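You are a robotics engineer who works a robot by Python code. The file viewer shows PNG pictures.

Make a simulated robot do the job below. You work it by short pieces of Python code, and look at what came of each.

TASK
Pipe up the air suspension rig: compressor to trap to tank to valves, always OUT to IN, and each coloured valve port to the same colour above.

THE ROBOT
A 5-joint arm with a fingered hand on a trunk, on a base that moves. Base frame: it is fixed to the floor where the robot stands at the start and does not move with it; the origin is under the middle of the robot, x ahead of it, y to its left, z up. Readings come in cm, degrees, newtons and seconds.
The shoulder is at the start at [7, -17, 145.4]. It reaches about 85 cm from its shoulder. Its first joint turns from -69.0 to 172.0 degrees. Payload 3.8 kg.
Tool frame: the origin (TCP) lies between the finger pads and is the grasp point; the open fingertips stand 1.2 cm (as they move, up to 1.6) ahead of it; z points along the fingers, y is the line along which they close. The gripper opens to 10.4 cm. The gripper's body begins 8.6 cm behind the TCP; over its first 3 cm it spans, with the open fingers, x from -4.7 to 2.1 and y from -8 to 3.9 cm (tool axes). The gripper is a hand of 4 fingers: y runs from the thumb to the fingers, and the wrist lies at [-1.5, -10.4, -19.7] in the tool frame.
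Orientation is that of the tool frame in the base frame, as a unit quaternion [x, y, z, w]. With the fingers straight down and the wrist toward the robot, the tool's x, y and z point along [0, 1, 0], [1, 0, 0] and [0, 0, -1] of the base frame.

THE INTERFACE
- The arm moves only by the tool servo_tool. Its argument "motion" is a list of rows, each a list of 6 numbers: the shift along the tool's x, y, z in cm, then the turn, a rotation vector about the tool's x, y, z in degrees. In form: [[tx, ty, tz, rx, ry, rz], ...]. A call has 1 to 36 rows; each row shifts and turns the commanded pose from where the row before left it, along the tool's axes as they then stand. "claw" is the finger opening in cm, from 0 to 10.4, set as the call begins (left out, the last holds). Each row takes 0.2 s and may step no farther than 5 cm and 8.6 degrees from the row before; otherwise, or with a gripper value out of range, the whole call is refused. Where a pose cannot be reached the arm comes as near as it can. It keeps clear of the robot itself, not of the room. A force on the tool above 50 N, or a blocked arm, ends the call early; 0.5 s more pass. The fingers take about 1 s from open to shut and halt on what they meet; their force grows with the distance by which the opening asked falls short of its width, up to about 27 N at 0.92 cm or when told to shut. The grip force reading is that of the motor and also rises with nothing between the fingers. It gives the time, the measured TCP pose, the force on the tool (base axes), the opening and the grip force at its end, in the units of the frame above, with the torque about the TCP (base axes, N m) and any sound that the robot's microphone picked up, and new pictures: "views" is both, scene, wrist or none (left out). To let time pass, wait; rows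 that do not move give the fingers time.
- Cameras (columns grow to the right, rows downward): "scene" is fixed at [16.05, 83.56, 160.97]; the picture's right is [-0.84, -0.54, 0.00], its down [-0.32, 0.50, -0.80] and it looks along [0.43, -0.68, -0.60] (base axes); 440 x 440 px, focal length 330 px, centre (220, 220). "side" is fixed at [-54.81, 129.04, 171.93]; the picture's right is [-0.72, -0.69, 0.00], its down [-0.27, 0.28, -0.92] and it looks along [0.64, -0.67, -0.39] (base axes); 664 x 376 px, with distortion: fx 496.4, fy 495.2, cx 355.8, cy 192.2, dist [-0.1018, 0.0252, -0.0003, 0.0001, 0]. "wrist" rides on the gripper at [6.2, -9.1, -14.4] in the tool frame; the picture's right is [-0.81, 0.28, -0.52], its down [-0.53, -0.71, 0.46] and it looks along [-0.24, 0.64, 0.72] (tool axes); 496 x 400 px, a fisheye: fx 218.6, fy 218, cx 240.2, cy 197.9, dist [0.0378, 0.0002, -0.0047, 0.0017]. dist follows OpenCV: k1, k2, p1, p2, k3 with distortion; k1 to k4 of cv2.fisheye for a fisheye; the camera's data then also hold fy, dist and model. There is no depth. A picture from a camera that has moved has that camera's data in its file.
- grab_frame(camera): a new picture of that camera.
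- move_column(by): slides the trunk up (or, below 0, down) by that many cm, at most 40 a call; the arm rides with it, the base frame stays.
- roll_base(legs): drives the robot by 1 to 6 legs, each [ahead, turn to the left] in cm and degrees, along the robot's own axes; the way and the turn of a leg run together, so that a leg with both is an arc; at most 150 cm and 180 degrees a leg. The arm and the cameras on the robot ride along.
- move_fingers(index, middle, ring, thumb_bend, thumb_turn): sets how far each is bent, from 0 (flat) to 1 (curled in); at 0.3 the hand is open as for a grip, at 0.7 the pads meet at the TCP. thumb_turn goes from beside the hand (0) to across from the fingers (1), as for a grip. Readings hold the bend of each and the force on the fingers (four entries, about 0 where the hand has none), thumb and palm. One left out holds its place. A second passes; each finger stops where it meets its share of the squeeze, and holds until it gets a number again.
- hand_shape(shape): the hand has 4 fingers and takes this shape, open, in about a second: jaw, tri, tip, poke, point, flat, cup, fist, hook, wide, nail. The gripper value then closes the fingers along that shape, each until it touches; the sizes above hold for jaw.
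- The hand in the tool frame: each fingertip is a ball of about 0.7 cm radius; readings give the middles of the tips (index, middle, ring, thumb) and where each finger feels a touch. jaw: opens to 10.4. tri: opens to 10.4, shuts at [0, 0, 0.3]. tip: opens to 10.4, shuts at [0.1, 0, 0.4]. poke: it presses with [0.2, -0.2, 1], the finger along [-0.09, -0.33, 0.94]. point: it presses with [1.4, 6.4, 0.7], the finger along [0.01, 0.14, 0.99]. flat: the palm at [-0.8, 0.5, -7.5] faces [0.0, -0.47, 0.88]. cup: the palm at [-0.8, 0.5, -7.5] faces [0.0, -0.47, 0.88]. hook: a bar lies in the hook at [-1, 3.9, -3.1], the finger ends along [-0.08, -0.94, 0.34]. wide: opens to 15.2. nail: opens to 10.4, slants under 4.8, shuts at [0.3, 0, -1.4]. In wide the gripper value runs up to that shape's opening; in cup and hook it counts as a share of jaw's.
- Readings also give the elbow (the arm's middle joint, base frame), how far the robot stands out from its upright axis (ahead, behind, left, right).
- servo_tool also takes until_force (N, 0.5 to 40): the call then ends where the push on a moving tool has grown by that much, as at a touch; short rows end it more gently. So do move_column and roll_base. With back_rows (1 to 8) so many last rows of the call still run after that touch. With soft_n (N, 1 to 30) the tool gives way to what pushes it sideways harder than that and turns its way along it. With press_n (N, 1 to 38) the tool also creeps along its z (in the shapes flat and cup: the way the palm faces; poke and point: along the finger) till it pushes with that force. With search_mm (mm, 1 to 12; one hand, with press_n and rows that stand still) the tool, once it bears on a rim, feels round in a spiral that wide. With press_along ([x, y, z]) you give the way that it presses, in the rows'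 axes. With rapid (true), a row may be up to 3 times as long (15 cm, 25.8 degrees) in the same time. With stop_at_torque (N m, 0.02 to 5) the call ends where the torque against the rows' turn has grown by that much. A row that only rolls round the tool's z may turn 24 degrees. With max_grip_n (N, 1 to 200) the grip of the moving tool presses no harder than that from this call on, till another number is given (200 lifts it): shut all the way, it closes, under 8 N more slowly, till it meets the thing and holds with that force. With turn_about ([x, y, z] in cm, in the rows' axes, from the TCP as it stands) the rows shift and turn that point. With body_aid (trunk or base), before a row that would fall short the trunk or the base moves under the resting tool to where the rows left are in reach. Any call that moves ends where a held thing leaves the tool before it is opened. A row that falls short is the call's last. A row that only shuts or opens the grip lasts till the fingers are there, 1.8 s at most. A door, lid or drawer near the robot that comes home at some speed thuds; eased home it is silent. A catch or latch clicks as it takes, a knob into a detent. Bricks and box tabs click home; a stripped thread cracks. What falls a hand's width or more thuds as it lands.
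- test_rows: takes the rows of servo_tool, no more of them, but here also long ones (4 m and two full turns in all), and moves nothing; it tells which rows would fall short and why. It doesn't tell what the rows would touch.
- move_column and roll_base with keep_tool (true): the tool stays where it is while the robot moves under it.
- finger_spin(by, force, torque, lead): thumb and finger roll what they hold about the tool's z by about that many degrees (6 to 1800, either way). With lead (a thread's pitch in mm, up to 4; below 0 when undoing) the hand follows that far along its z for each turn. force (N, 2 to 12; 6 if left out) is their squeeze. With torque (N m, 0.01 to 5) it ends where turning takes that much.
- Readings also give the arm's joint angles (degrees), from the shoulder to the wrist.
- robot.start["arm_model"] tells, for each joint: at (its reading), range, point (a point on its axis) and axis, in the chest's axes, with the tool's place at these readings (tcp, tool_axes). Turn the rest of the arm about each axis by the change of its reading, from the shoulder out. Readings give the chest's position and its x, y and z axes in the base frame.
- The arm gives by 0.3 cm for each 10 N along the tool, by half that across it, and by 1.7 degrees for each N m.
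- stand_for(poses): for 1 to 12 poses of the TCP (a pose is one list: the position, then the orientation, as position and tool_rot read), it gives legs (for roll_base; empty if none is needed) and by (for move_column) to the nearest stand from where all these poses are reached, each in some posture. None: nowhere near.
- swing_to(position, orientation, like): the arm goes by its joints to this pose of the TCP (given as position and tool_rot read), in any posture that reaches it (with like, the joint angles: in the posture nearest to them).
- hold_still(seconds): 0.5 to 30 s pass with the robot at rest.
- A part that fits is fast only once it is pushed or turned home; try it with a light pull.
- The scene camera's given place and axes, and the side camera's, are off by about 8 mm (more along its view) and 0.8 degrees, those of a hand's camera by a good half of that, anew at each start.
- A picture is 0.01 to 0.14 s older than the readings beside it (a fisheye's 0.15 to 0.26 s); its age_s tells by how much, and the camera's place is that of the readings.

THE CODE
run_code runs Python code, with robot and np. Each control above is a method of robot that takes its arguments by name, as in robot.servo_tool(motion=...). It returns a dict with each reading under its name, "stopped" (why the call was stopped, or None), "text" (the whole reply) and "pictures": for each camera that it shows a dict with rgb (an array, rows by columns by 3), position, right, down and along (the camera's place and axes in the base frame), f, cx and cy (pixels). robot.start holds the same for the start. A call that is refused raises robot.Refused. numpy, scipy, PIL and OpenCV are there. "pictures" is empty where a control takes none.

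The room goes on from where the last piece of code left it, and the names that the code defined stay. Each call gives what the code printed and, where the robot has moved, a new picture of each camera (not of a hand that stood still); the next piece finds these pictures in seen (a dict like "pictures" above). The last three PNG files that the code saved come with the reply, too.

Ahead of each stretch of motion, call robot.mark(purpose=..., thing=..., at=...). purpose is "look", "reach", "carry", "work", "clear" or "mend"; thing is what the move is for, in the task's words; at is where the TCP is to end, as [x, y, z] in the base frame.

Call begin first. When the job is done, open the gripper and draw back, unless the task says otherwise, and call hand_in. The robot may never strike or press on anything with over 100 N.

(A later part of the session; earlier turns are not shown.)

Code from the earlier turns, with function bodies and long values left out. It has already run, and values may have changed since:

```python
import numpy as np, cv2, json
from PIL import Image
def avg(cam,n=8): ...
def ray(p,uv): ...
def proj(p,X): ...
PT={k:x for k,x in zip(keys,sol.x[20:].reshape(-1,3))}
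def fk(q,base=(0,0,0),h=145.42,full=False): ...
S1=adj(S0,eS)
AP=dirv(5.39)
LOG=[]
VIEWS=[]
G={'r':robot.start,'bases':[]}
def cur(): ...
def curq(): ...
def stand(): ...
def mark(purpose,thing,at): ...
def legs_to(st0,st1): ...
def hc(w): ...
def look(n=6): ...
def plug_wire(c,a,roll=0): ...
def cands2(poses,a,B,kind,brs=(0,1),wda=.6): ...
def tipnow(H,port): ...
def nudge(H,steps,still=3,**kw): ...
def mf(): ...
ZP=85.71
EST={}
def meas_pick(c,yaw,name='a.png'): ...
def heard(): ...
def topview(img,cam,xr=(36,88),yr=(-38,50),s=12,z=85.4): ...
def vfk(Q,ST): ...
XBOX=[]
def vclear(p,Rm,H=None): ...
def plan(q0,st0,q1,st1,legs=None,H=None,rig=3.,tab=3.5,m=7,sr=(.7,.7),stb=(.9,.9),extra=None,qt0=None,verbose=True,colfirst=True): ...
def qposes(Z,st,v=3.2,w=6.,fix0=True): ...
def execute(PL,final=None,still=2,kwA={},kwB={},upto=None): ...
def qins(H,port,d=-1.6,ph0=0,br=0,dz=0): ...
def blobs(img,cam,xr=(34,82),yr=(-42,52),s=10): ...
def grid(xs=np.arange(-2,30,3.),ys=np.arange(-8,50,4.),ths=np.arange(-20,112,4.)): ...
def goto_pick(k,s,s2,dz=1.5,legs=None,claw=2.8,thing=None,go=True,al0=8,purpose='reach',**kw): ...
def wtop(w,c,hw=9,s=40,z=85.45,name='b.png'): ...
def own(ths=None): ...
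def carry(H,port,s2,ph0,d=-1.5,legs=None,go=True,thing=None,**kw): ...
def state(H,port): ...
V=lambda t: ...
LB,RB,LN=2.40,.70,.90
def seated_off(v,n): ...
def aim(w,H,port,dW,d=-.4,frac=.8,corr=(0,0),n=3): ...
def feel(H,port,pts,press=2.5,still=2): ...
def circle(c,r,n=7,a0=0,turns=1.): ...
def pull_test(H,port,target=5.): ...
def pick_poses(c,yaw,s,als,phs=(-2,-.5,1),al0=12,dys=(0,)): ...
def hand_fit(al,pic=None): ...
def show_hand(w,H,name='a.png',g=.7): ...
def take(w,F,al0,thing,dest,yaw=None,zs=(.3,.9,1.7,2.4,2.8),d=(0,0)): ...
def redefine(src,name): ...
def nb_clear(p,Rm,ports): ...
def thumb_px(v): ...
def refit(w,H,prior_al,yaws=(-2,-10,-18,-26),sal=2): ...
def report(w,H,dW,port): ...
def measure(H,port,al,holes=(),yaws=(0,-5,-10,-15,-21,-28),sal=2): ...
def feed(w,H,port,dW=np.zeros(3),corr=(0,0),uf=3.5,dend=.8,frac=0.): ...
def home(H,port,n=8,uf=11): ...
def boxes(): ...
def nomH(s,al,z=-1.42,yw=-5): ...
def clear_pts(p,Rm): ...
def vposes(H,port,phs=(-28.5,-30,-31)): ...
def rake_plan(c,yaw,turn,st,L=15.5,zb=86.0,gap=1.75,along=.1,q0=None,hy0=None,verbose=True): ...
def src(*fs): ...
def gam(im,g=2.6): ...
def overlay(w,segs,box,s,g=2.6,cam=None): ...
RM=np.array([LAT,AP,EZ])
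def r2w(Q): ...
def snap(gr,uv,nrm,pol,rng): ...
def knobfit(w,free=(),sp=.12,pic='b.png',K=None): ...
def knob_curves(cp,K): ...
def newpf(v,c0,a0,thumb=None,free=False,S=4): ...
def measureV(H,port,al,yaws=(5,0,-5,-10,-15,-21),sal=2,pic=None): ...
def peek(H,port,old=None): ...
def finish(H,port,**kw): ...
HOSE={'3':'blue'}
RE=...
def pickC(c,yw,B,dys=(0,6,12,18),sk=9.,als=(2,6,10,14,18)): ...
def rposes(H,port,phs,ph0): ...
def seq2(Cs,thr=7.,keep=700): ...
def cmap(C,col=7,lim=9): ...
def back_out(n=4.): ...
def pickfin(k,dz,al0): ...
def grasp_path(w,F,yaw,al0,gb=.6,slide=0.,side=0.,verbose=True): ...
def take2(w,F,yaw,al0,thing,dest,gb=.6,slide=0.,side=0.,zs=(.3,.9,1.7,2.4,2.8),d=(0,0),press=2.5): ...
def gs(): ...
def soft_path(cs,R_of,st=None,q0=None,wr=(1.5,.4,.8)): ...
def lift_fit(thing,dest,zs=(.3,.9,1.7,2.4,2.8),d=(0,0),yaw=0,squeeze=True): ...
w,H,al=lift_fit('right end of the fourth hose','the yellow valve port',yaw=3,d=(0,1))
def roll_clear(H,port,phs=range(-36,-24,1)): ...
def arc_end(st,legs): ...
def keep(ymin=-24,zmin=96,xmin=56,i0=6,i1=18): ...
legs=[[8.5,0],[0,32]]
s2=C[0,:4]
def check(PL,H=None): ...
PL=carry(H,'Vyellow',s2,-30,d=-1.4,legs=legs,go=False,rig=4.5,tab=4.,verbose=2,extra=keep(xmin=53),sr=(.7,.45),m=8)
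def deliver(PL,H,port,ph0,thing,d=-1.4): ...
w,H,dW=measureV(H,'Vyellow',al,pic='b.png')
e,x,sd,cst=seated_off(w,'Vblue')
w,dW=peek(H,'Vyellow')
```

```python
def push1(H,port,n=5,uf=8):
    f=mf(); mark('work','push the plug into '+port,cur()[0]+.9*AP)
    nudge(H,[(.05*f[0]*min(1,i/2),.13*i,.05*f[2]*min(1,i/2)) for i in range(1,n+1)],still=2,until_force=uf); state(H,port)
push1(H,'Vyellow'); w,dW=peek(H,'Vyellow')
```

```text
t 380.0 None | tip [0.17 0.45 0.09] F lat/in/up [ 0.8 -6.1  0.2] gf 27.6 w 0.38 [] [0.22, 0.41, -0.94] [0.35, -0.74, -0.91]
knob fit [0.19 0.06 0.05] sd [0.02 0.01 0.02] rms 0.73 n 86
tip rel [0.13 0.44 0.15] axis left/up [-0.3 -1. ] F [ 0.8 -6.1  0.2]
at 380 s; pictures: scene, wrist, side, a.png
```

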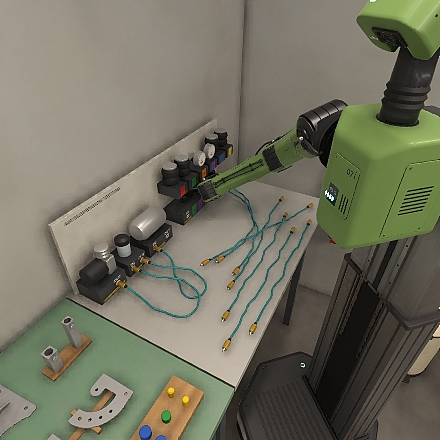

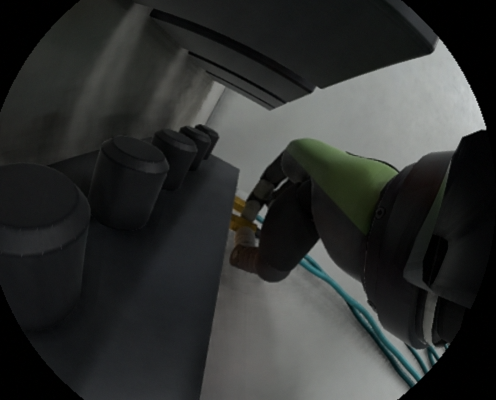

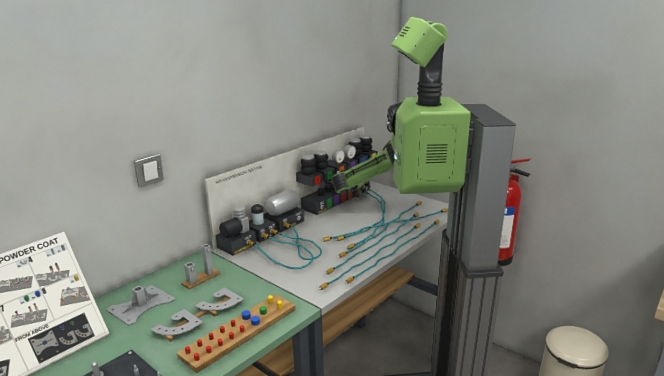

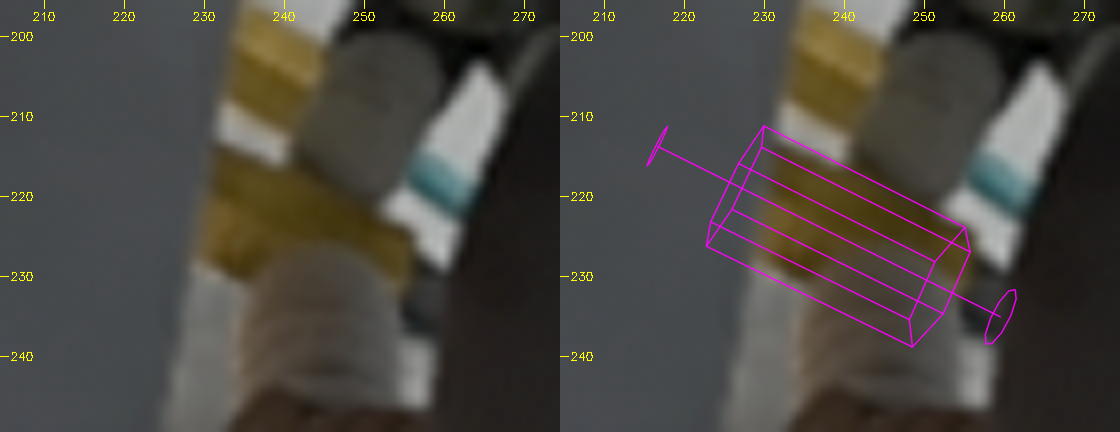

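```python
def home(H,port,n=10,uf=15):
    f=mf(); nudge(H,[(.04*f[0]*min(1,i/2),.125*i,.008*i+.04*f[2]*min(1,i/2)) for i in range(1,n+1)],still=2,until_force=uf); state(H,port); return bool(heard())
def pull_test(H,port,target=5.):
    f=mf(); d=.15+(-f[1]+target)/18.; dz=f[2]*.03; dl=f[0]*.03
    mark('work','light pull on the plug in '+port,cur()[0]-d*AP)
    nudge(H,[(dl*u,-d*u,dz*u) for u in(.3,.6,.8,.93,1)],still=2); state(H,port); return mf()[1]
def topshot(name='a.png'):
    sc=avg('scene',8); Image.fromarray(topview(sc,S1,xr=(34,92),yr=(-42,52),s=11)).save(name); print([tuple(float(v) for v in b) for b in blobs(sc,S1) if b[0]<78]); return sc
if home(H,'Vyellow'):
    print(finish(H,'Vyellow',claw=2.2,back=1.4,up=.3)); HOSE['4']='yellow'; sc=topshot()
else: w,dW=peek(H,'Vyellow')
```

```text
t 382.6 None | tip [0.09 1.34 0.13] F lat/in/up [  1.2 -16.5   0.8] gf 26.3 w 0.34 ['heard: snap'] [0.09, 0.51, -0.9] [-0.21, -0.75, -0.88]
t 384.1 None | tip [0.26 0.85 0.21] F lat/in/up [-0.6  5.1 -1.7] gf 27.7 w 0.32 [] [0.23, 0.5, -0.89] [-0.02, -0.72, -0.79]
t 387.0 stop None p [ 81.36 -18.78  87.3 ] F [-0.7, 0.3, 0.0] T [-0.03, -0.01, -0.01] w 2.34 gf 0.1 q [-22.5  53.5  72.  -95.  134.1] st [ 19.17  16.31  50.   134.37] fkerr [ 0.11 -0.07 -0.01] [-0.01 -0.08 -0.11]
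   > joints allow a turn about the tool's z of: [0.0, 0.0]
True
[(63.66, 20.24, 4.4), (60.41, 16.42, 4.2), (58.96, -28.4, 3.4), (53.24, 18.02, 3.4), (52.8, -18.64, 2.6), (51.56, 24.19, 3.8), (47.08, -30.29, 3.9), (46.92, 34.49, 3.8), (46.56, -11.25, 3.2), (43.25, -19.11, 3.0), (41.92, 41.89, 3.7), (38.61, 33.94, 3.8)]
at 387 s; pictures: scene, wrist, side, a.png
```

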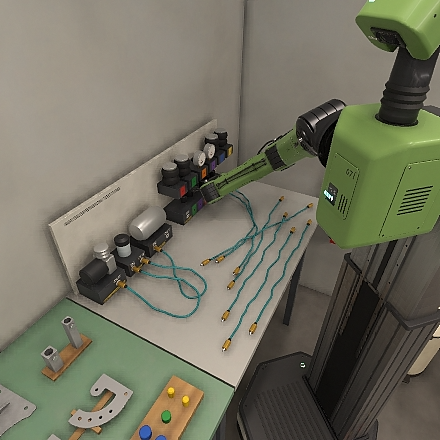

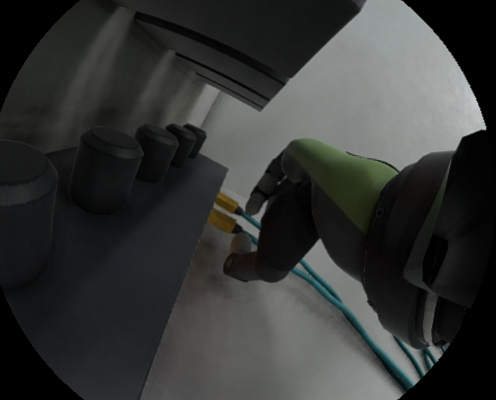

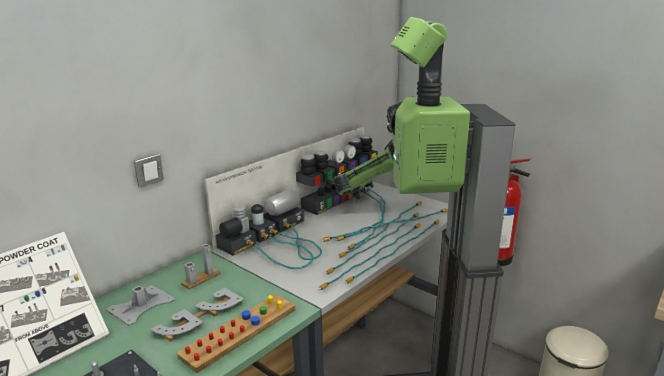

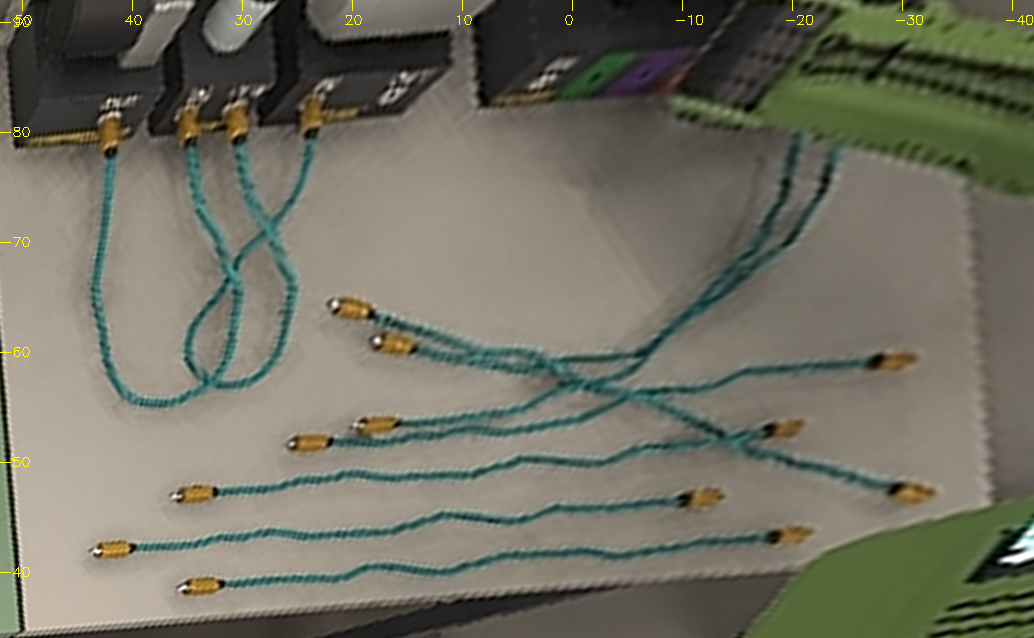

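```python
RE['6R']=(np.array([59.15,-28.6,ZP]),-86)
Hn=nomH(1,7,z=-1.0,yw=0)
st=stand(); Bp=grid(xs=np.arange(15,25,1.),ys=np.arange(10,21,1.),ths=np.arange(-12,20,2.)); Bi=grid(xs=np.arange(15,25,1.),ys=np.arange(10,21,1.),ths=np.arange(44,70,2.))
Cp=pickC(*RE['6R'],Bp,dys=(0,4,8,12,16),als=(2,4,6,8,10,12,14),sk=12)
k=np.hypot(Cp[:,0]-st[0],Cp[:,1]-st[1])<.1; print(np.round(Cp[k][np.argsort(Cp[k,7])[:6]],1))
Cv=cands2(vposes(Hn,'Vorange',phs=(-29,-30)),AP,Bi,'ins',brs=(0,),wda=1.6)
SQ=seq2([Cp,Cv,pickC(*RE['7R'],Bp,dys=(0,4,8,12,16),als=(2,6,10,14),sk=12)],keep=2500)
```

```text
[[  19.2   16.3    4.   142.     8.    -0.5    0.     2.3   22.8   25.1   45.4 -101.7  153.8   12. ]
 [  19.2   16.3    6.   143.7   10.    -0.5    0.     2.3   22.2   25.6   41.4  -97.2  156.3   12. ]
 [  19.2   16.3    8.   143.6   14.    -0.5    0.     2.4   18.3   26.7   46.   -98.   160.4   12. ]
 [  19.2   16.3    8.   144.    12.    -0.5    0.     2.4   17.4   26.8   46.8  -96.8  156.3   16. ]
 [  19.2   16.3    6.   142.    12.    -0.5    0.     2.5   19.1   26.2   49.6 -102.   157.8   12. ]
 [  19.2   16.3    6.   143.4   12.    -0.5    0.     2.6   23.2   25.5   40.2  -98.   160.4    8. ]]
total 16.4
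[[  19.2   16.3    6.   142.    12.    -0.5    0.     2.5   19.1   26.2   49.6 -102.   157.8   12. ]
 [  19.2   16.3   60.   140.8    7.   -30.     0.     0.6  -17.7   46.3   52.1  -85.2  138.3   -1.2]
 [  17.    16.     4.   148.     2.    -0.5    0.     1.9   15.6   16.    50.3 -101.2  157.4    8. ]]
at 387 s; pictures: none, as the robot has not moved
```

```python
def plan_pick(k,c,yw,skew,s2,legs=None,al0=10,dz=1.8,out=True,**kw):
    EST[k]=(np.array(c),yw+skew); a=dict(tab=4.5,verbose=2,colfirst=False,extra=back_out() if out else None,m=8,sr=(.5,.7),stb=(.6,.9)); a.update(kw)
    PL=goto_pick(k,1,s2,dz=dz,legs=legs,go=False,al0=al0,**a); check(PL); PL.update(k=k,al0=al0,dz=dz,yw=yw); return PL
def go_pick(PL,thing,claw=2.6):
    k=PL['k']; mark('reach',thing,np.r_[EST[k][0][:2],86.1]); execute(PL,pickfin(k,PL['dz'],PL['al0']),kwA=dict(claw=claw),kwB=dict(claw=claw))
    w,F=meas_pick(EST[k][0],PL['yw']); wtop(w,F['c'],hw=10,s=36); return w,F
PL=plan_pick('6R',*RE['6R'],10,np.r_[stand()[:2],6,143.])
```

```text
al 11.7 s*ph -0.5 dyaw 0.0 cost 0.0 [ 22.  26.  44. -99. 159.]
cost 72 legs [[0, -43.99764279230189]] qt [ -25.   54.   99. -108.  119.]
[[  80.2  -18.    89.4    1.4    1.8  -79.2  -55.9  -25.    54.6   75.2  -97.6  126.8]
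 [  78.3  -17.2   91.     2.7    3.4  -90.1  -51.5  -28.8   56.2   82.1 -103.5  116.4]
 [  77.7  -13.6   92.     3.     4.4  -90.   -52.5  -29.2   56.6   89.8 -107.6  113.1]
 [  77.9   -8.6   91.7    2.9    4.4  -81.7  -59.6  -27.    55.2   96.1 -108.1  115.9]
 [  78.1   -5.8  100.1    3.6   13.   -74.3  -64.   -25.1   53.9   98.5 -107.7  118.7]
 [  73.1  -16.2  100.1    6.7   13.   -84.8  -64.   -25.1   53.9   98.5 -107.7  118.7]
 [  67.8  -23.7  100.1   10.5   13.   -93.1  -64.   -25.1   53.9   98.5 -107.7  118.7]
 [  59.7  -31.9  100.1   10.5   13.  -103.6  -64.   -25.1   53.9   98.5 -107.7  118.7]
 [  50.3  -38.4  100.1    4.7   13.  -114.1  -64.   -25.1   53.9   98.5 -107.7  118.7]
 [  46.2  -40.6  100.1    3.    13.  -118.3  -64.   -25.1   53.9   98.5 -107.7  118.7]
 [  50.3  -38.    96.4    5.4    9.7 -101.8  -72.4  -12.    45.    89.2 -107.5  128.8]
 [  54.3  -34.5   93.1    9.     7.   -82.7  -75.9    0.    37.2   78.3 -107.7  139.1]
 [  57.6  -30.7   90.3   13.4    4.5  -74.2  -77.1   10.7   30.8   65.7 -107.4  149.6]]
column moves (by, rig, table) [(np.float64(8.6), np.float64(2.8), np.float64(4.3)), (np.float64(0.0), np.float64(3.0), np.float64(13.0))]
at 387 s; pictures: none, as the robot has not moved
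```

```python
def tri(obs):
    A=np.zeros((3,3)); b=np.zeros(3)
    for cam,uv in obs:
        d=np.ravel(ray(cam,uv))[-3:]; d=d/np.linalg.norm(d); M=np.eye(3)-np.outer(d,d); A+=M; b+=M@np.array(cam['position'])
    return np.linalg.solve(A,b)
v303=[v for v,r in VIEWS if abs(r['time_s']-303.3)<.2][0]; v300=[v for v,r in VIEWS if abs(r['time_s']-300.2)<.2][0]
print(tri([(S1,(351,195)),(hc(v303),(319,97)),(hc(v300),(298,102))]))
```

```text
[ 36.29 -56.28  80.12]
at 387 s; pictures: none, as the robot has not moved
```

```python
XBOX[:]=[np.array([[53,140,-60,30,60,99.],[-120,-52,-90,30,40,200]])]
w,F=go_pick(PL,'right end of the sixth hose')
```

```text
rows 10 clear [0.85 1.05] every row is in reach
al 12.5 s*ph -0.5 dyaw 0.0 cost 0.0 [  20.   26.   45. -100.  160.]
rows 15 clear [13.19  1.74] every row is in reach
t 397.2 stop None p [ 58.81 -28.41  85.95] F [0.3, -0.1, -1.1] T [0.01, 0.02, 0.02] w 2.6 gf 0.0 q [  18.3   26.7   51.7 -104.4  160.1] st [ 19.31  16.32   6.23 142.91] fkerr [ 0.   -0.06 -0.04] [ 0.16 -0.    0.  ]
   > mean force: [-0.04, 0.18, -0.12]
   > joints allow a turn about the tool's z of: [0.0, 0.0]
ff [0.0, 0.0, 0.0, 0.0, 0.0, 0.1] tips [[0.14, 1.92, -1.29], [-0.87, -0.42, -4.88], [-2.47, -0.74, -5.65], [0.16, -2.11, -1.5]] bend [0.71, 0.93, 0.95, 0.5, 1.0]
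plug [ 59.02 -29.1   85.71] moved [-0.13 -0.5   0.  ] yaw -89.1 inl 0.77
at 397 s; pictures: scene, wrist, side, a.png, b.png
```

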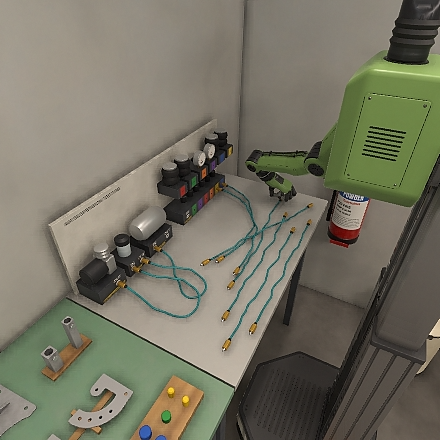

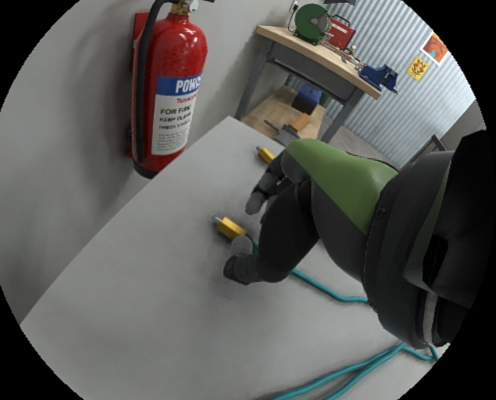

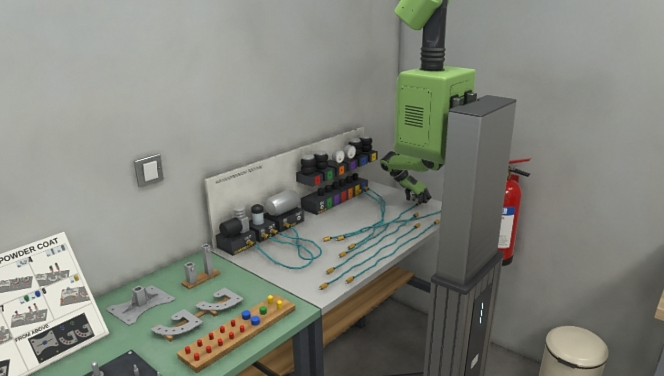

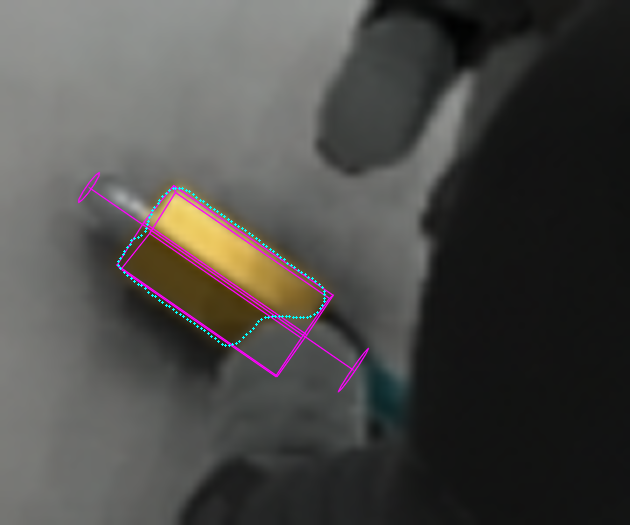

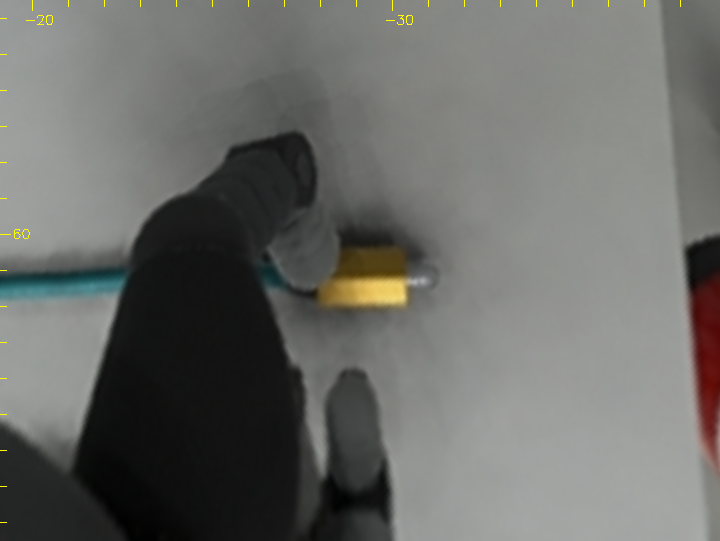

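```python
o=take2(w,F,-78,12,'right end of the sixth hose','the orange valve port',gb=.55)
w,H,al=lift_fit('right end of the sixth hose','the orange valve port',yaw=3,d=(0,1),squeeze=False)
```

```text
al 13.4 s*ph -0.5 dyaw 0.0 cost 0.0 [ 22.  26.  43. -99. 161.]
down [-0.9, 0.1, 1.3] [[-0.14, 1.47, -0.68], None, None, [-0.31, -2.29, -0.79]] [ 59.02 -28.53  85.8 ]
t 401.3 w 0.92 gf 9.9 touch [0.4, 0.54, -1.34] [0.18, -0.87, -1.27] F [0.4 0.5 2.3] tips [0.43, 1.06, -1.27] [0.35, -1.46, -1.43]
t 403.4 w 0.56 gf 11.7 touch [0.51, 0.36, -0.98] [0.49, -0.89, -1.05] F [-0.4  0.  -0.3] tips [0.55, 0.96, -1.31] [0.3, -1.29, -1.56]
photo al 7.2 yaw -3.9 roll 1 x [ 0.35 -0.02  0.  ] sd [1.5 1.2] tip [ 2.78 -0.38 -0.85] noise 30 [(7, 77), (7, 80), (7, 78)]
al0 13.5 mid [ 0.35 -0.2  -1.16]
at 403 s; pictures: scene, wrist, side, a.png
```

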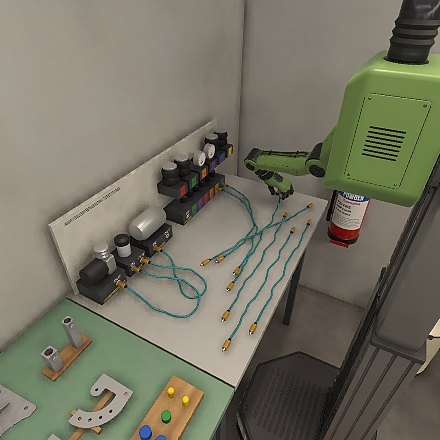

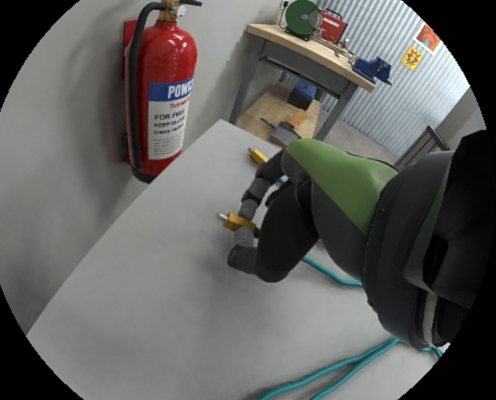

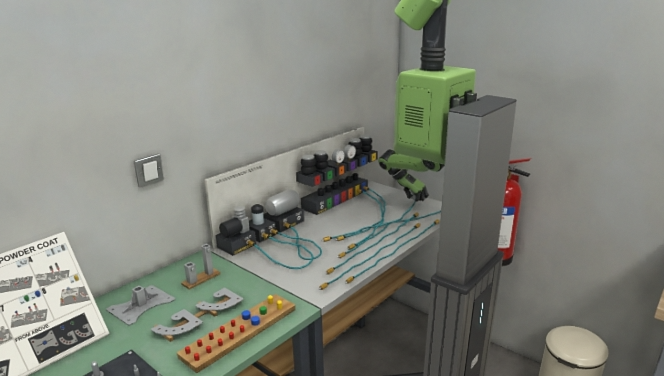

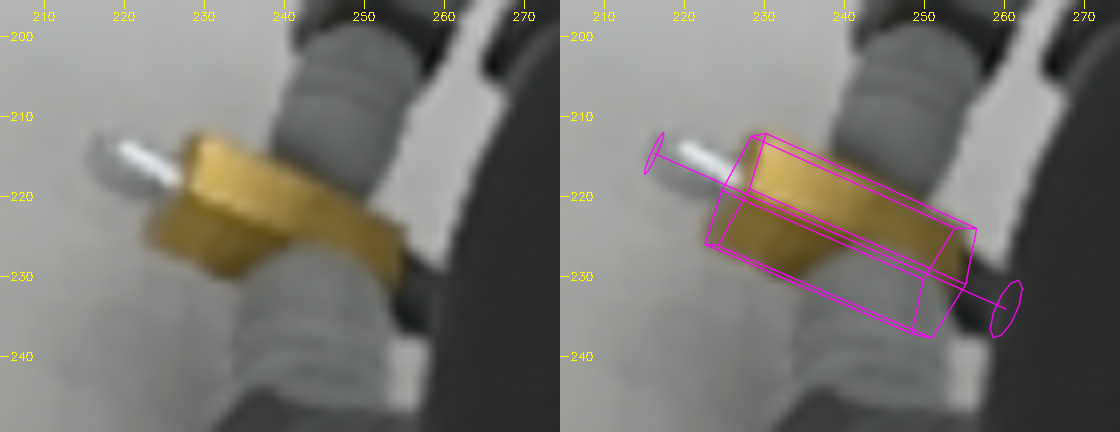

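```python
roll_clear(H,'Vorange',range(-34,-26))
C=cands2(vposes(H,'Vorange',phs=(-30,)),AP,own(np.arange(46,66,2.)),'ins',brs=(0,),wda=100.); print(np.round(C[:,[2,3,7,8,9,10,11,12,13]],1))
s2=C[np.argmin(np.abs(C[:,2]-54)),:4]
PL=carry(H,'Vorange',s2,-30,d=-1.4,go=False,rig=4.,tab=4.,verbose=2,extra=keep(ymin=-36,xmin=47,zmin=95),sr=(.7,.45),m=8); check(PL,H)
```

```text
Vorange [(-34, 0.4, 0.3), (-33, 0.4, 0.3), (-32, 0.4, 0.4), (-31, 0.4, 0.4), (-30, 0.4, 0.5), (-29, 0.4, 0.5), (-28, 0.3, 0.6), (-27, 0.1, 0.6)]
[[  50.   132.1    1.4  -15.7   52.4   74.5 -103.5  133.2   -1.4]
 [  52.   134.2    0.7  -16.2   51.    69.9 -100.   135.    -1.3]
 [  54.   136.1    0.3  -16.4   49.6   65.1  -96.5  136.7   -1.3]
 [  56.   137.8    0.1  -16.4   48.2   60.   -93.   138.1   -1.2]
 [  58.   139.4    0.1  -16.    47.    54.8  -89.4  139.3   -1.3]
 [  60.   140.8    0.1  -15.4   45.9   49.3  -85.7  140.4   -1.3]]
roll -31.3
cost 142 legs [[0, 47.749764312262585]] qt [ -26.   47.  103. -108.  164.]
[[  58.6  -29.2   89.7   14.7    3.9  -72.9   11.8   13.7   28.5   61.9 -108.   164.5]
 [  56.6  -31.9   91.6   14.8    5.8  -68.    17.2    5.2   32.4   73.5 -107.6  164.8]
 [  53.4  -34.2   93.6   13.     7.9  -60.4   21.3   -5.3   37.2   84.9 -107.3  164.7]
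 [  48.8  -36.    96.2   11.9   10.1  -49.2   23.   -18.4   43.4   96.6 -107.6  164.5]
 [  46.2  -36.6   97.8   11.6   11.4  -42.4   22.4  -25.9   47.2  102.5 -108.   164.5]
 [  55.3  -30.9   97.8   15.8   11.4  -32.1   22.4  -25.9   47.2  102.5 -108.   164.5]
 [  63.2  -23.6   97.8   15.7   11.4  -21.7   22.4  -25.9   47.2  102.5 -108.   164.5]
 [  69.7  -15.1   97.8   10.6   11.4  -11.3   22.4  -25.9   47.2  102.5 -108.   164.5]
 [  74.5   -5.5   97.8    6.3   11.4   -0.9   22.4  -25.9   47.2  102.5 -108.   164.5]
 [  76.6    0.6   90.9    4.     4.6    5.3   22.4  -25.9   47.2  102.5 -108.   164.5]
 [  77.8  -10.4   90.5    2.8    3.5    4.2   21.1  -30.4   50.8   88.1 -104.9  165.7]
 [  79.9  -13.7   87.8    0.3    0.5    5.1    8.2  -23.7   49.5   73.1  -97.8  149.1]
 [  80.3  -13.7   87.9    1.1    0.4    1.6    2.   -17.5   48.6   66.7 -100.3  140.8]]
along the way in: [(-3, (-32, [1.5, 0.4])), (0, (-30, [0.9, 0.5])), (0.9, (-30, [0.7, 0.5]))]
column moves (by, rig, table) [(np.float64(0.0), np.float64(13.1), np.float64(2.6)), (np.float64(-6.8), np.float64(3.7), np.float64(4.6))]
at 403 s; pictures: none, as the robot has not moved
```

```python
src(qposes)
def carry2(H,port,s2,ph0,d=-1.4,pre=-4.2,dzp=.45,legs=None,**kw):
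    st=stand(); s2=np.array(s2,float)
    if abs(s2[3]-st[3])<.3: s2[3]=st[3]
    if legs is None: legs=None if (np.hypot(*(s2[:2]-st[:2]))<.5 and abs(s2[2]-st[2])<.8) else legs_to(st,s2)
    if not legs: s2[:3]=st[:3]
    a=dict(rig=4.,tab=4.,verbose=2,sr=(.7,.45),m=8); a.update(kw)
    PL=plan(curq(),st,qins(H,port,pre,ph0,dz=dzp)(s2),s2,legs,H,**a); check(PL,H)
    tail=[qins(H,port,pre+(d-pre)*u,ph0,dz=dzp*(1-u)**1.5)(s2) for u in(.55,1)]; PL['B']=np.vstack([PL['B'],tail])
    Z=PL['B']; Zf=np.vstack([np.linspace(Z[i],Z[i+1],4)[:-1] for i in range(len(Z)-1)]+[Z[-1:]]); p,Rm=vfk(Zf,s2); cr,ct=vclear(p,Rm,H)
    print('B fine: rig',np.round(cr.min(1)[-14:],1),'tab',np.round(ct.min(1)[-14:],1)); return PL
PL=carry2(H,'Vorange',s2,-30,extra=keep(ymin=-36,xmin=47,zmin=95))
```

```text
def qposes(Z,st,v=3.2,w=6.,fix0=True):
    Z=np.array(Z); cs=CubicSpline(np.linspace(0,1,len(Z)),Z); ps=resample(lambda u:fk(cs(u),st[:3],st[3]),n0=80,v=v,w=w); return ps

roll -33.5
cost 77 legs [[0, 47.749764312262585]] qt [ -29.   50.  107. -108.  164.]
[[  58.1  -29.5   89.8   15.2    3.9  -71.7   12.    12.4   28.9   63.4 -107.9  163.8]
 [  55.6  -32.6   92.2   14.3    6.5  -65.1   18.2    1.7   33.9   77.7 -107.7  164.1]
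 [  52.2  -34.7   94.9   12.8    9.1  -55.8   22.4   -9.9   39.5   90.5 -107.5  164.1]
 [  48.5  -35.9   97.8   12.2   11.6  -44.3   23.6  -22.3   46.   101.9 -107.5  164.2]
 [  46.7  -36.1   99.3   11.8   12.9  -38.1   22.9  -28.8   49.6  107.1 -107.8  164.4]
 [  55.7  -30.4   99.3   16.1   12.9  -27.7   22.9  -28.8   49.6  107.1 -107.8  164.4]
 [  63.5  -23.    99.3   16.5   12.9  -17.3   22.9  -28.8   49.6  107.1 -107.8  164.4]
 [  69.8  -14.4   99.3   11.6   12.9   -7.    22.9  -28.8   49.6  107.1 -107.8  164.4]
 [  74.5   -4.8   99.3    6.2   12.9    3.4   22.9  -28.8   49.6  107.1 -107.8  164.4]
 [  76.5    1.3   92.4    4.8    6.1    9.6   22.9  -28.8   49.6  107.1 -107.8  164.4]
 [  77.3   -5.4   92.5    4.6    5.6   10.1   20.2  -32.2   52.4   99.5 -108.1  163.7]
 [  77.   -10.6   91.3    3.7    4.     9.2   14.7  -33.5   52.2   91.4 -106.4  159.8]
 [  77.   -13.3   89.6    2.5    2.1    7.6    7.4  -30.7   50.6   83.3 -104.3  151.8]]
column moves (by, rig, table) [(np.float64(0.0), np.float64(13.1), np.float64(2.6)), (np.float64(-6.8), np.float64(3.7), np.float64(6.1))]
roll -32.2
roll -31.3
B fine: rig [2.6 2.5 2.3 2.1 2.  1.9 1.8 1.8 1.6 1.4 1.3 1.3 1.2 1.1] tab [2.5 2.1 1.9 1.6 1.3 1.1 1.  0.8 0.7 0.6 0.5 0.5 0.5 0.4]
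at 403 s; pictures: none, as the robot has not moved
```

```python
deliver(PL,H,'Vorange',-30,'sixth hose to the orange valve port')
w,H,dW=measureV(H,'Vorange',H['al'],sal=3)
```

```text
roll -31.3
rows 9 clear [13.11  2.72] every row is in reach
roll -30.9
rows 12 clear [1.09 0.47] every row is in reach
t 413.5 stop None p [ 80.59 -14.58  86.79] F [-0.6, -0.3, -0.5] T [0.0, 0.01, 0.01] w 0.57 gf 12.3 q [-19.1  49.1  68.  -98.5 138.3] st [ 19.14  16.28  53.98 136.26] fkerr [ 0.23 -0.03  0.12] [ 0.07 -0.04  0.03]
   > mean force: [0.55, -0.19, -0.26]
   > touch: [[0.22, 0.42, -0.9], -, -, [0.44, -0.89, -0.99]]
   > joints allow a turn about the tool's z of: [0.0, 0.0]
ff [11.1, 0.1, 0.1, 0.0, 10.6, 0.0] tips [[0.4, 0.86, -1.39], [-0.86, -0.2, -5.92], [-2.48, -0.41, -6.61], [0.56, -1.47, -1.45]] bend [0.75, 1.0, 1.0, 0.5, 1.0]
t 413.5 w 0.57 gf 12.3 touch [0.22, 0.42, -0.9] [0.44, -0.89, -0.99] F [-0.2  0.5 -0.3] tips [0.4, 0.86, -1.39] [0.56, -1.47, -1.45]
knob fit [ 0.24  0.02 -0.1 ] sd [0.02 0.01 0.02] rms 0.70 n 90
photo al 7.4 yaw 6.0 roll 5 x [ 0.37  0.02 -0.01] sd [2.4 2.2] tip [ 2.83  0.01 -0.66] noise 26 [(7, 59)]
tip rel [-0.36 -1.16 -0.03] axis left/up [-8.7  4.7] F [-0.2  0.5 -0.3]
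at 414 s; pictures: scene, wrist, side, a.png
```

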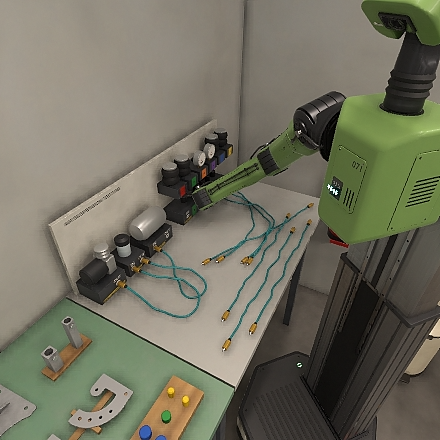

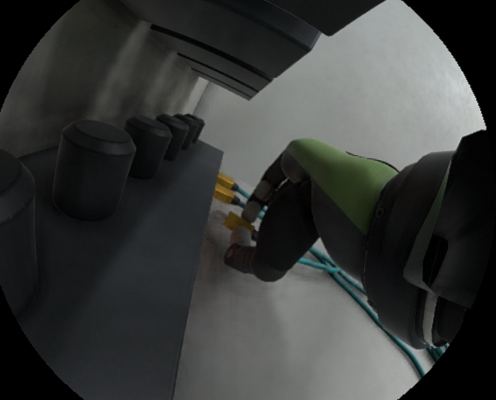

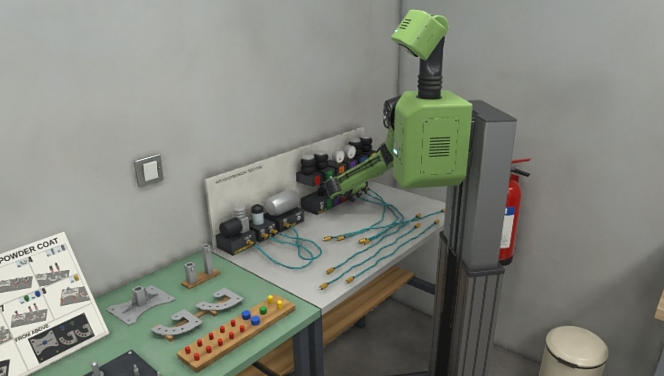

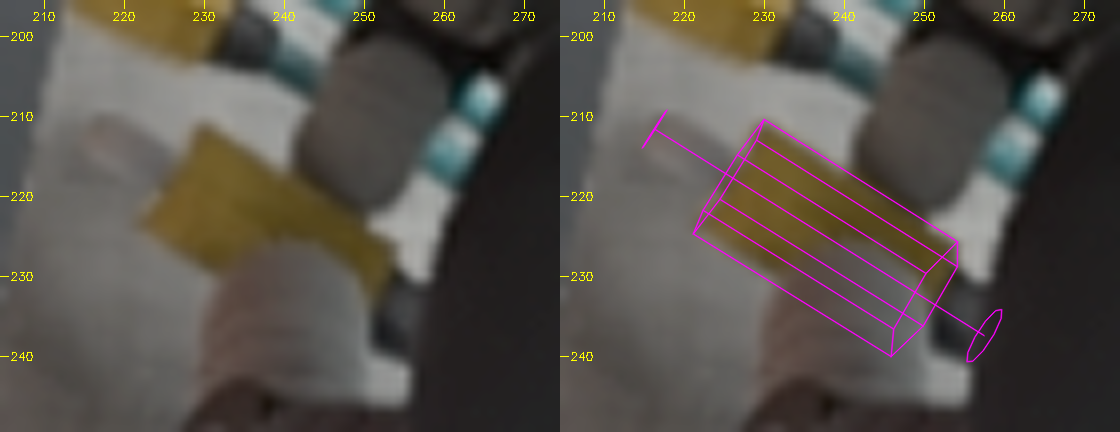

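```python
mark('carry','sixth hose to the orange valve port',cur()[0]+.6*AP)
aim(w,H,'Vorange',dW,d=-.55,frac=.8); w,H,dW=measureV(H,'Vorange',H['al'],yaws=(12,7,2,-3,-8),sal=1.5)
```

```text
clear [1.08 0.52] [-23.  51.  71. -95. 134.]
knob fit [ 0.18  0.12 -0.03] sd [0.02 0.01 0.02] rms 0.73 n 92
photo al 7.7 yaw 4.2 roll 5 x [ 0.41 -0.01  0.  ] sd [1.4 1.6] tip [ 2.83 -0.02 -0.65] noise 19 [(8, 30)]
tip rel [ 0.05 -0.52  0.03] axis left/up [-0.5 -0.1] F [ 0.1  0.3 -0.6]
at 415 s; pictures: scene, wrist, side, a.png
```

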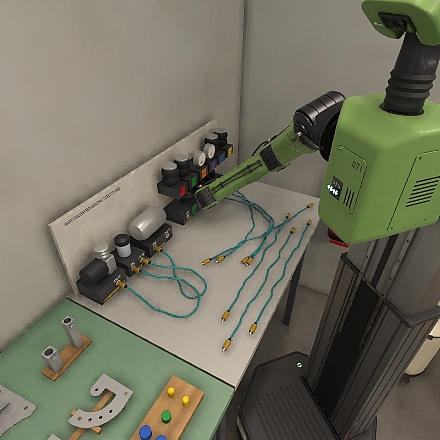

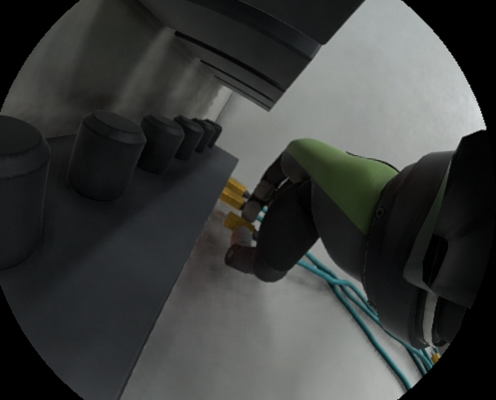

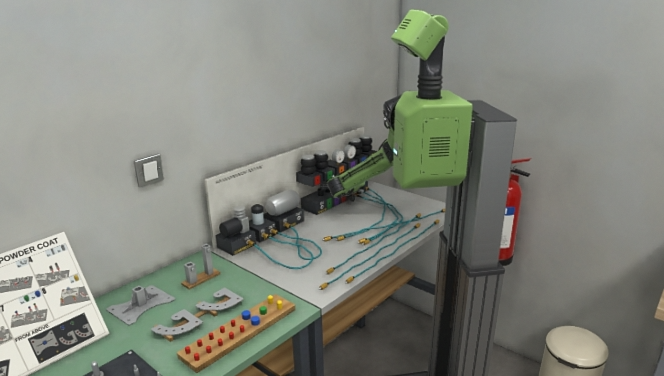

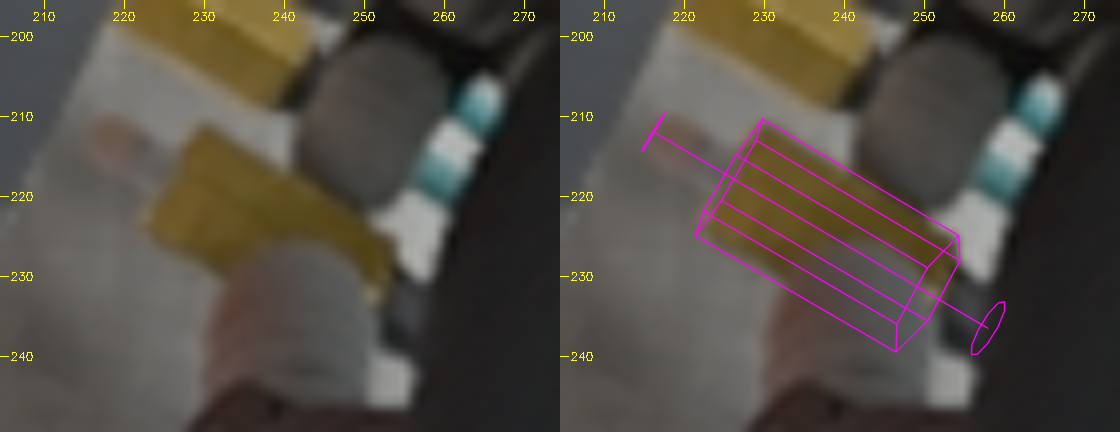

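```python
feed(w,H,'Vorange',dW,uf=4,frac=0,dend=.85,corr=(.07,.05)); w,dW=peek(H,'Vorange')
```

```text
clear [0.87 0.67]
t 417.9 None | tip [0.13 0.3  0.09] F lat/in/up [-1.4 -0.8  0.8] gf 12.2 w 0.57 [] [0.23, 0.41, -1.05] [0.07, -0.78, -0.86]
['a touch in row 9; it went on from row 11'] 10
knob fit [ 0.16  0.12 -0.04] sd [0.02 0.01 0.02] rms 0.72 n 91
tip rel [0.14 0.34 0.1 ] axis left/up [-0.2 -0. ] F [-1.4 -0.8  0.8]
at 418 s; pictures: scene, wrist, side, a.png
```

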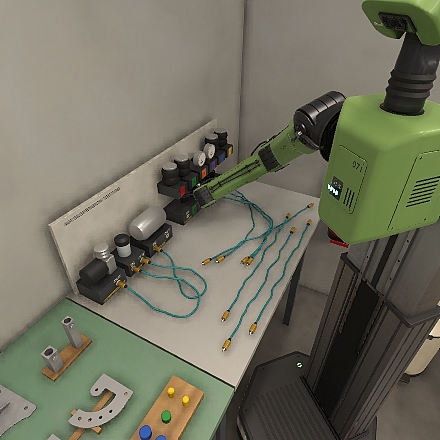

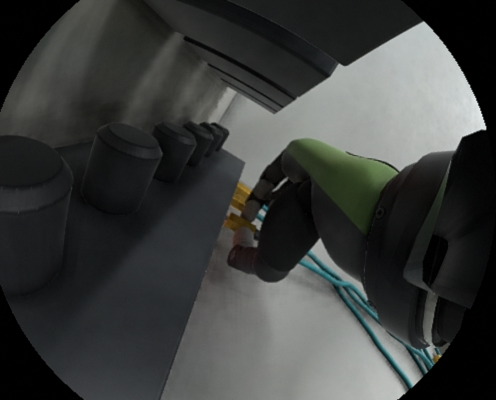

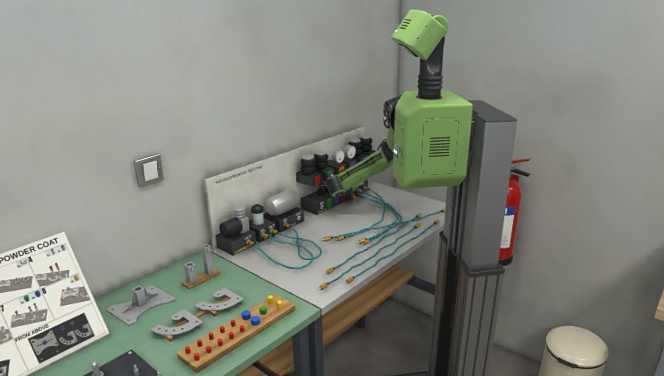

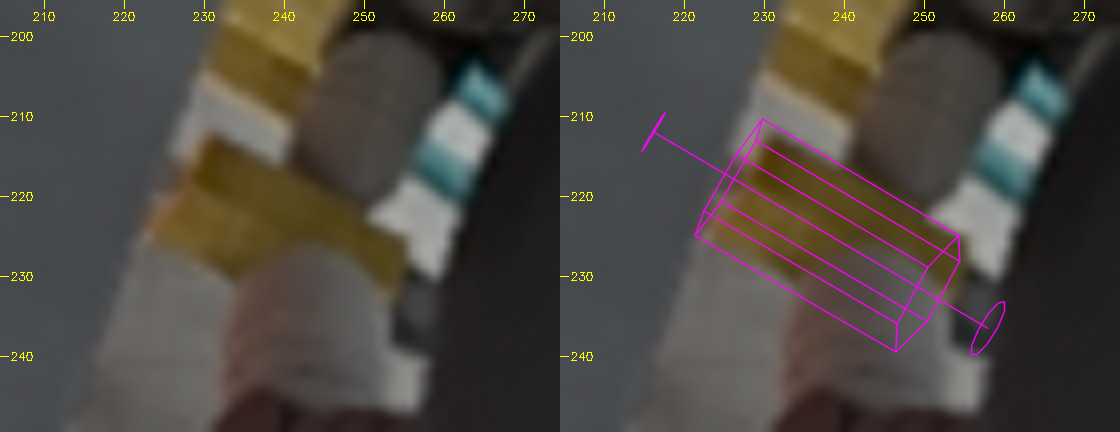

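```python
def seat(H,port,hose,**kw):
    push1(H,port); f=mf(); d=tipnow(H,port)[1]+G['dW']@AP
    if d<.36 or np.hypot(f[0],f[2])>3: print('check first'); return False
    if not home(H,port): print('no snap'); return False
    ok=finish(H,port,**kw)
    if ok: HOSE[hose]=port
    return ok
if seat(H,'Vorange','6',claw=2.2,back=1.4,up=.3): sc=topshot()
else: w,dW=peek(H,'Vorange')
```

```text
t 419.6 None | tip [-0.04  0.68  0.07] F lat/in/up [ 0.1 -8.7 -0.1] gf 27.0 w 0.45 [] [0.15, 0.41, -0.9] [0.1, -0.8, -0.96]
t 422.1 None | tip [-0.12  1.38  0.05] F lat/in/up [ -0.5 -19.7   2.9] gf 26.7 w 0.44 [] [0.16, 0.56, -0.9] [-0.36, -0.79, -0.95]
no snap
knob fit [0.25 0.03 0.08] sd [0.02 0.01 0.02] rms 0.86 n 87
tip rel [-0.04  1.25  0.21] axis left/up [-0.3  0. ] F [ -0.5 -19.7   2.9]
at 422 s; pictures: scene, wrist, side, a.png
```

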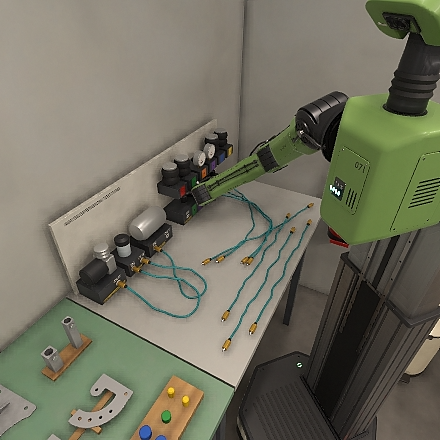

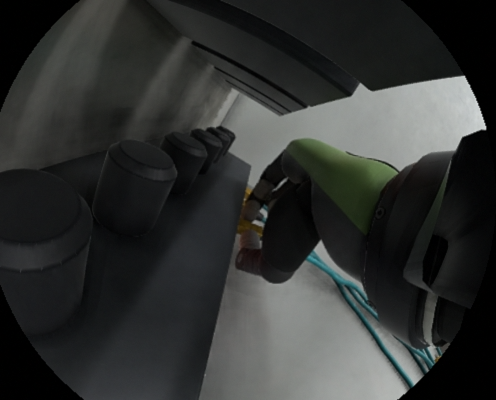

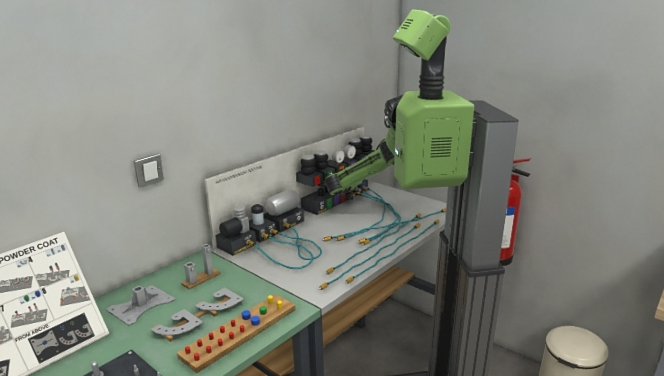

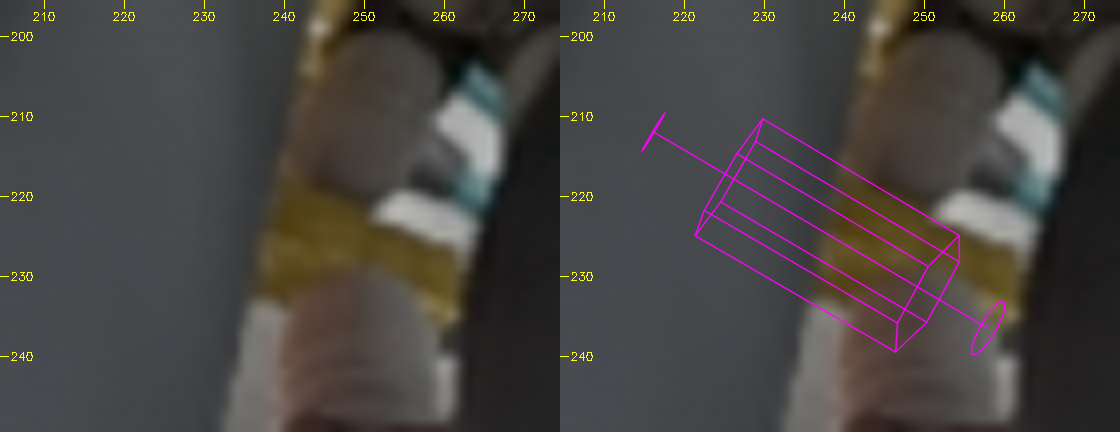

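```python
for r in LOG[-4:]: print(r['time_s'],r['fingertips'][0],r['fingertips'][3],r['grip_width'],r['wrist_torque'],[l for l in r['text'].split('\n') if 'row' in l])
wv=look(24); cam=hc(wv); x=knobfit(wv,sp=.25,pic=None); dW=x[:3]@RM
segs=plug_wire(PT['Vorange']-AP*(LB/2+.33)-dW,AP,0)
box=(215,180,285,250); a_=cv2.resize(gam(wv['rgb'][box[1]:box[3],box[0]:box[2]],2.),None,fx=8,fy=8,interpolation=cv2.INTER_CUBIC); b_=a_.copy()
for sg in segs+plug_wire(PT['Vyellow']-AP*LB/2-dW,AP,0):
    uv=(proj(cam,np.array(sg))-box[:2]+.5)*8-.5; cv2.polylines(b_,[np.round(uv).astype(np.int32)],False,(255,0,255),1)
Image.fromarray(np.hstack([a_,b_])).save('a.png')
```

```text
414.6 [0.32, 0.88, -1.33] [0.46, -1.28, -1.58] 0.58 [-0.01, 0.03, 0.02] []
417.9 [0.32, 0.88, -1.33] [0.25, -1.27, -1.48] 0.57 [0.0, -0.05, 0.01] ['a touch in row 9; it went on from row 11']
419.6 [0.25, 0.96, -1.26] [0.2, -1.25, -1.5] 0.45 [-0.02, -0.09, 0.08] []
422.1 [0.42, 0.92, -1.31] [-0.25, -1.24, -1.48] 0.44 [0.04, -0.23, 0.04] []
knob fit [0.25 0.04 0.08] sd [0.02 0.01 0.02] rms 0.90 n 87
at 422 s; pictures: a.png
```

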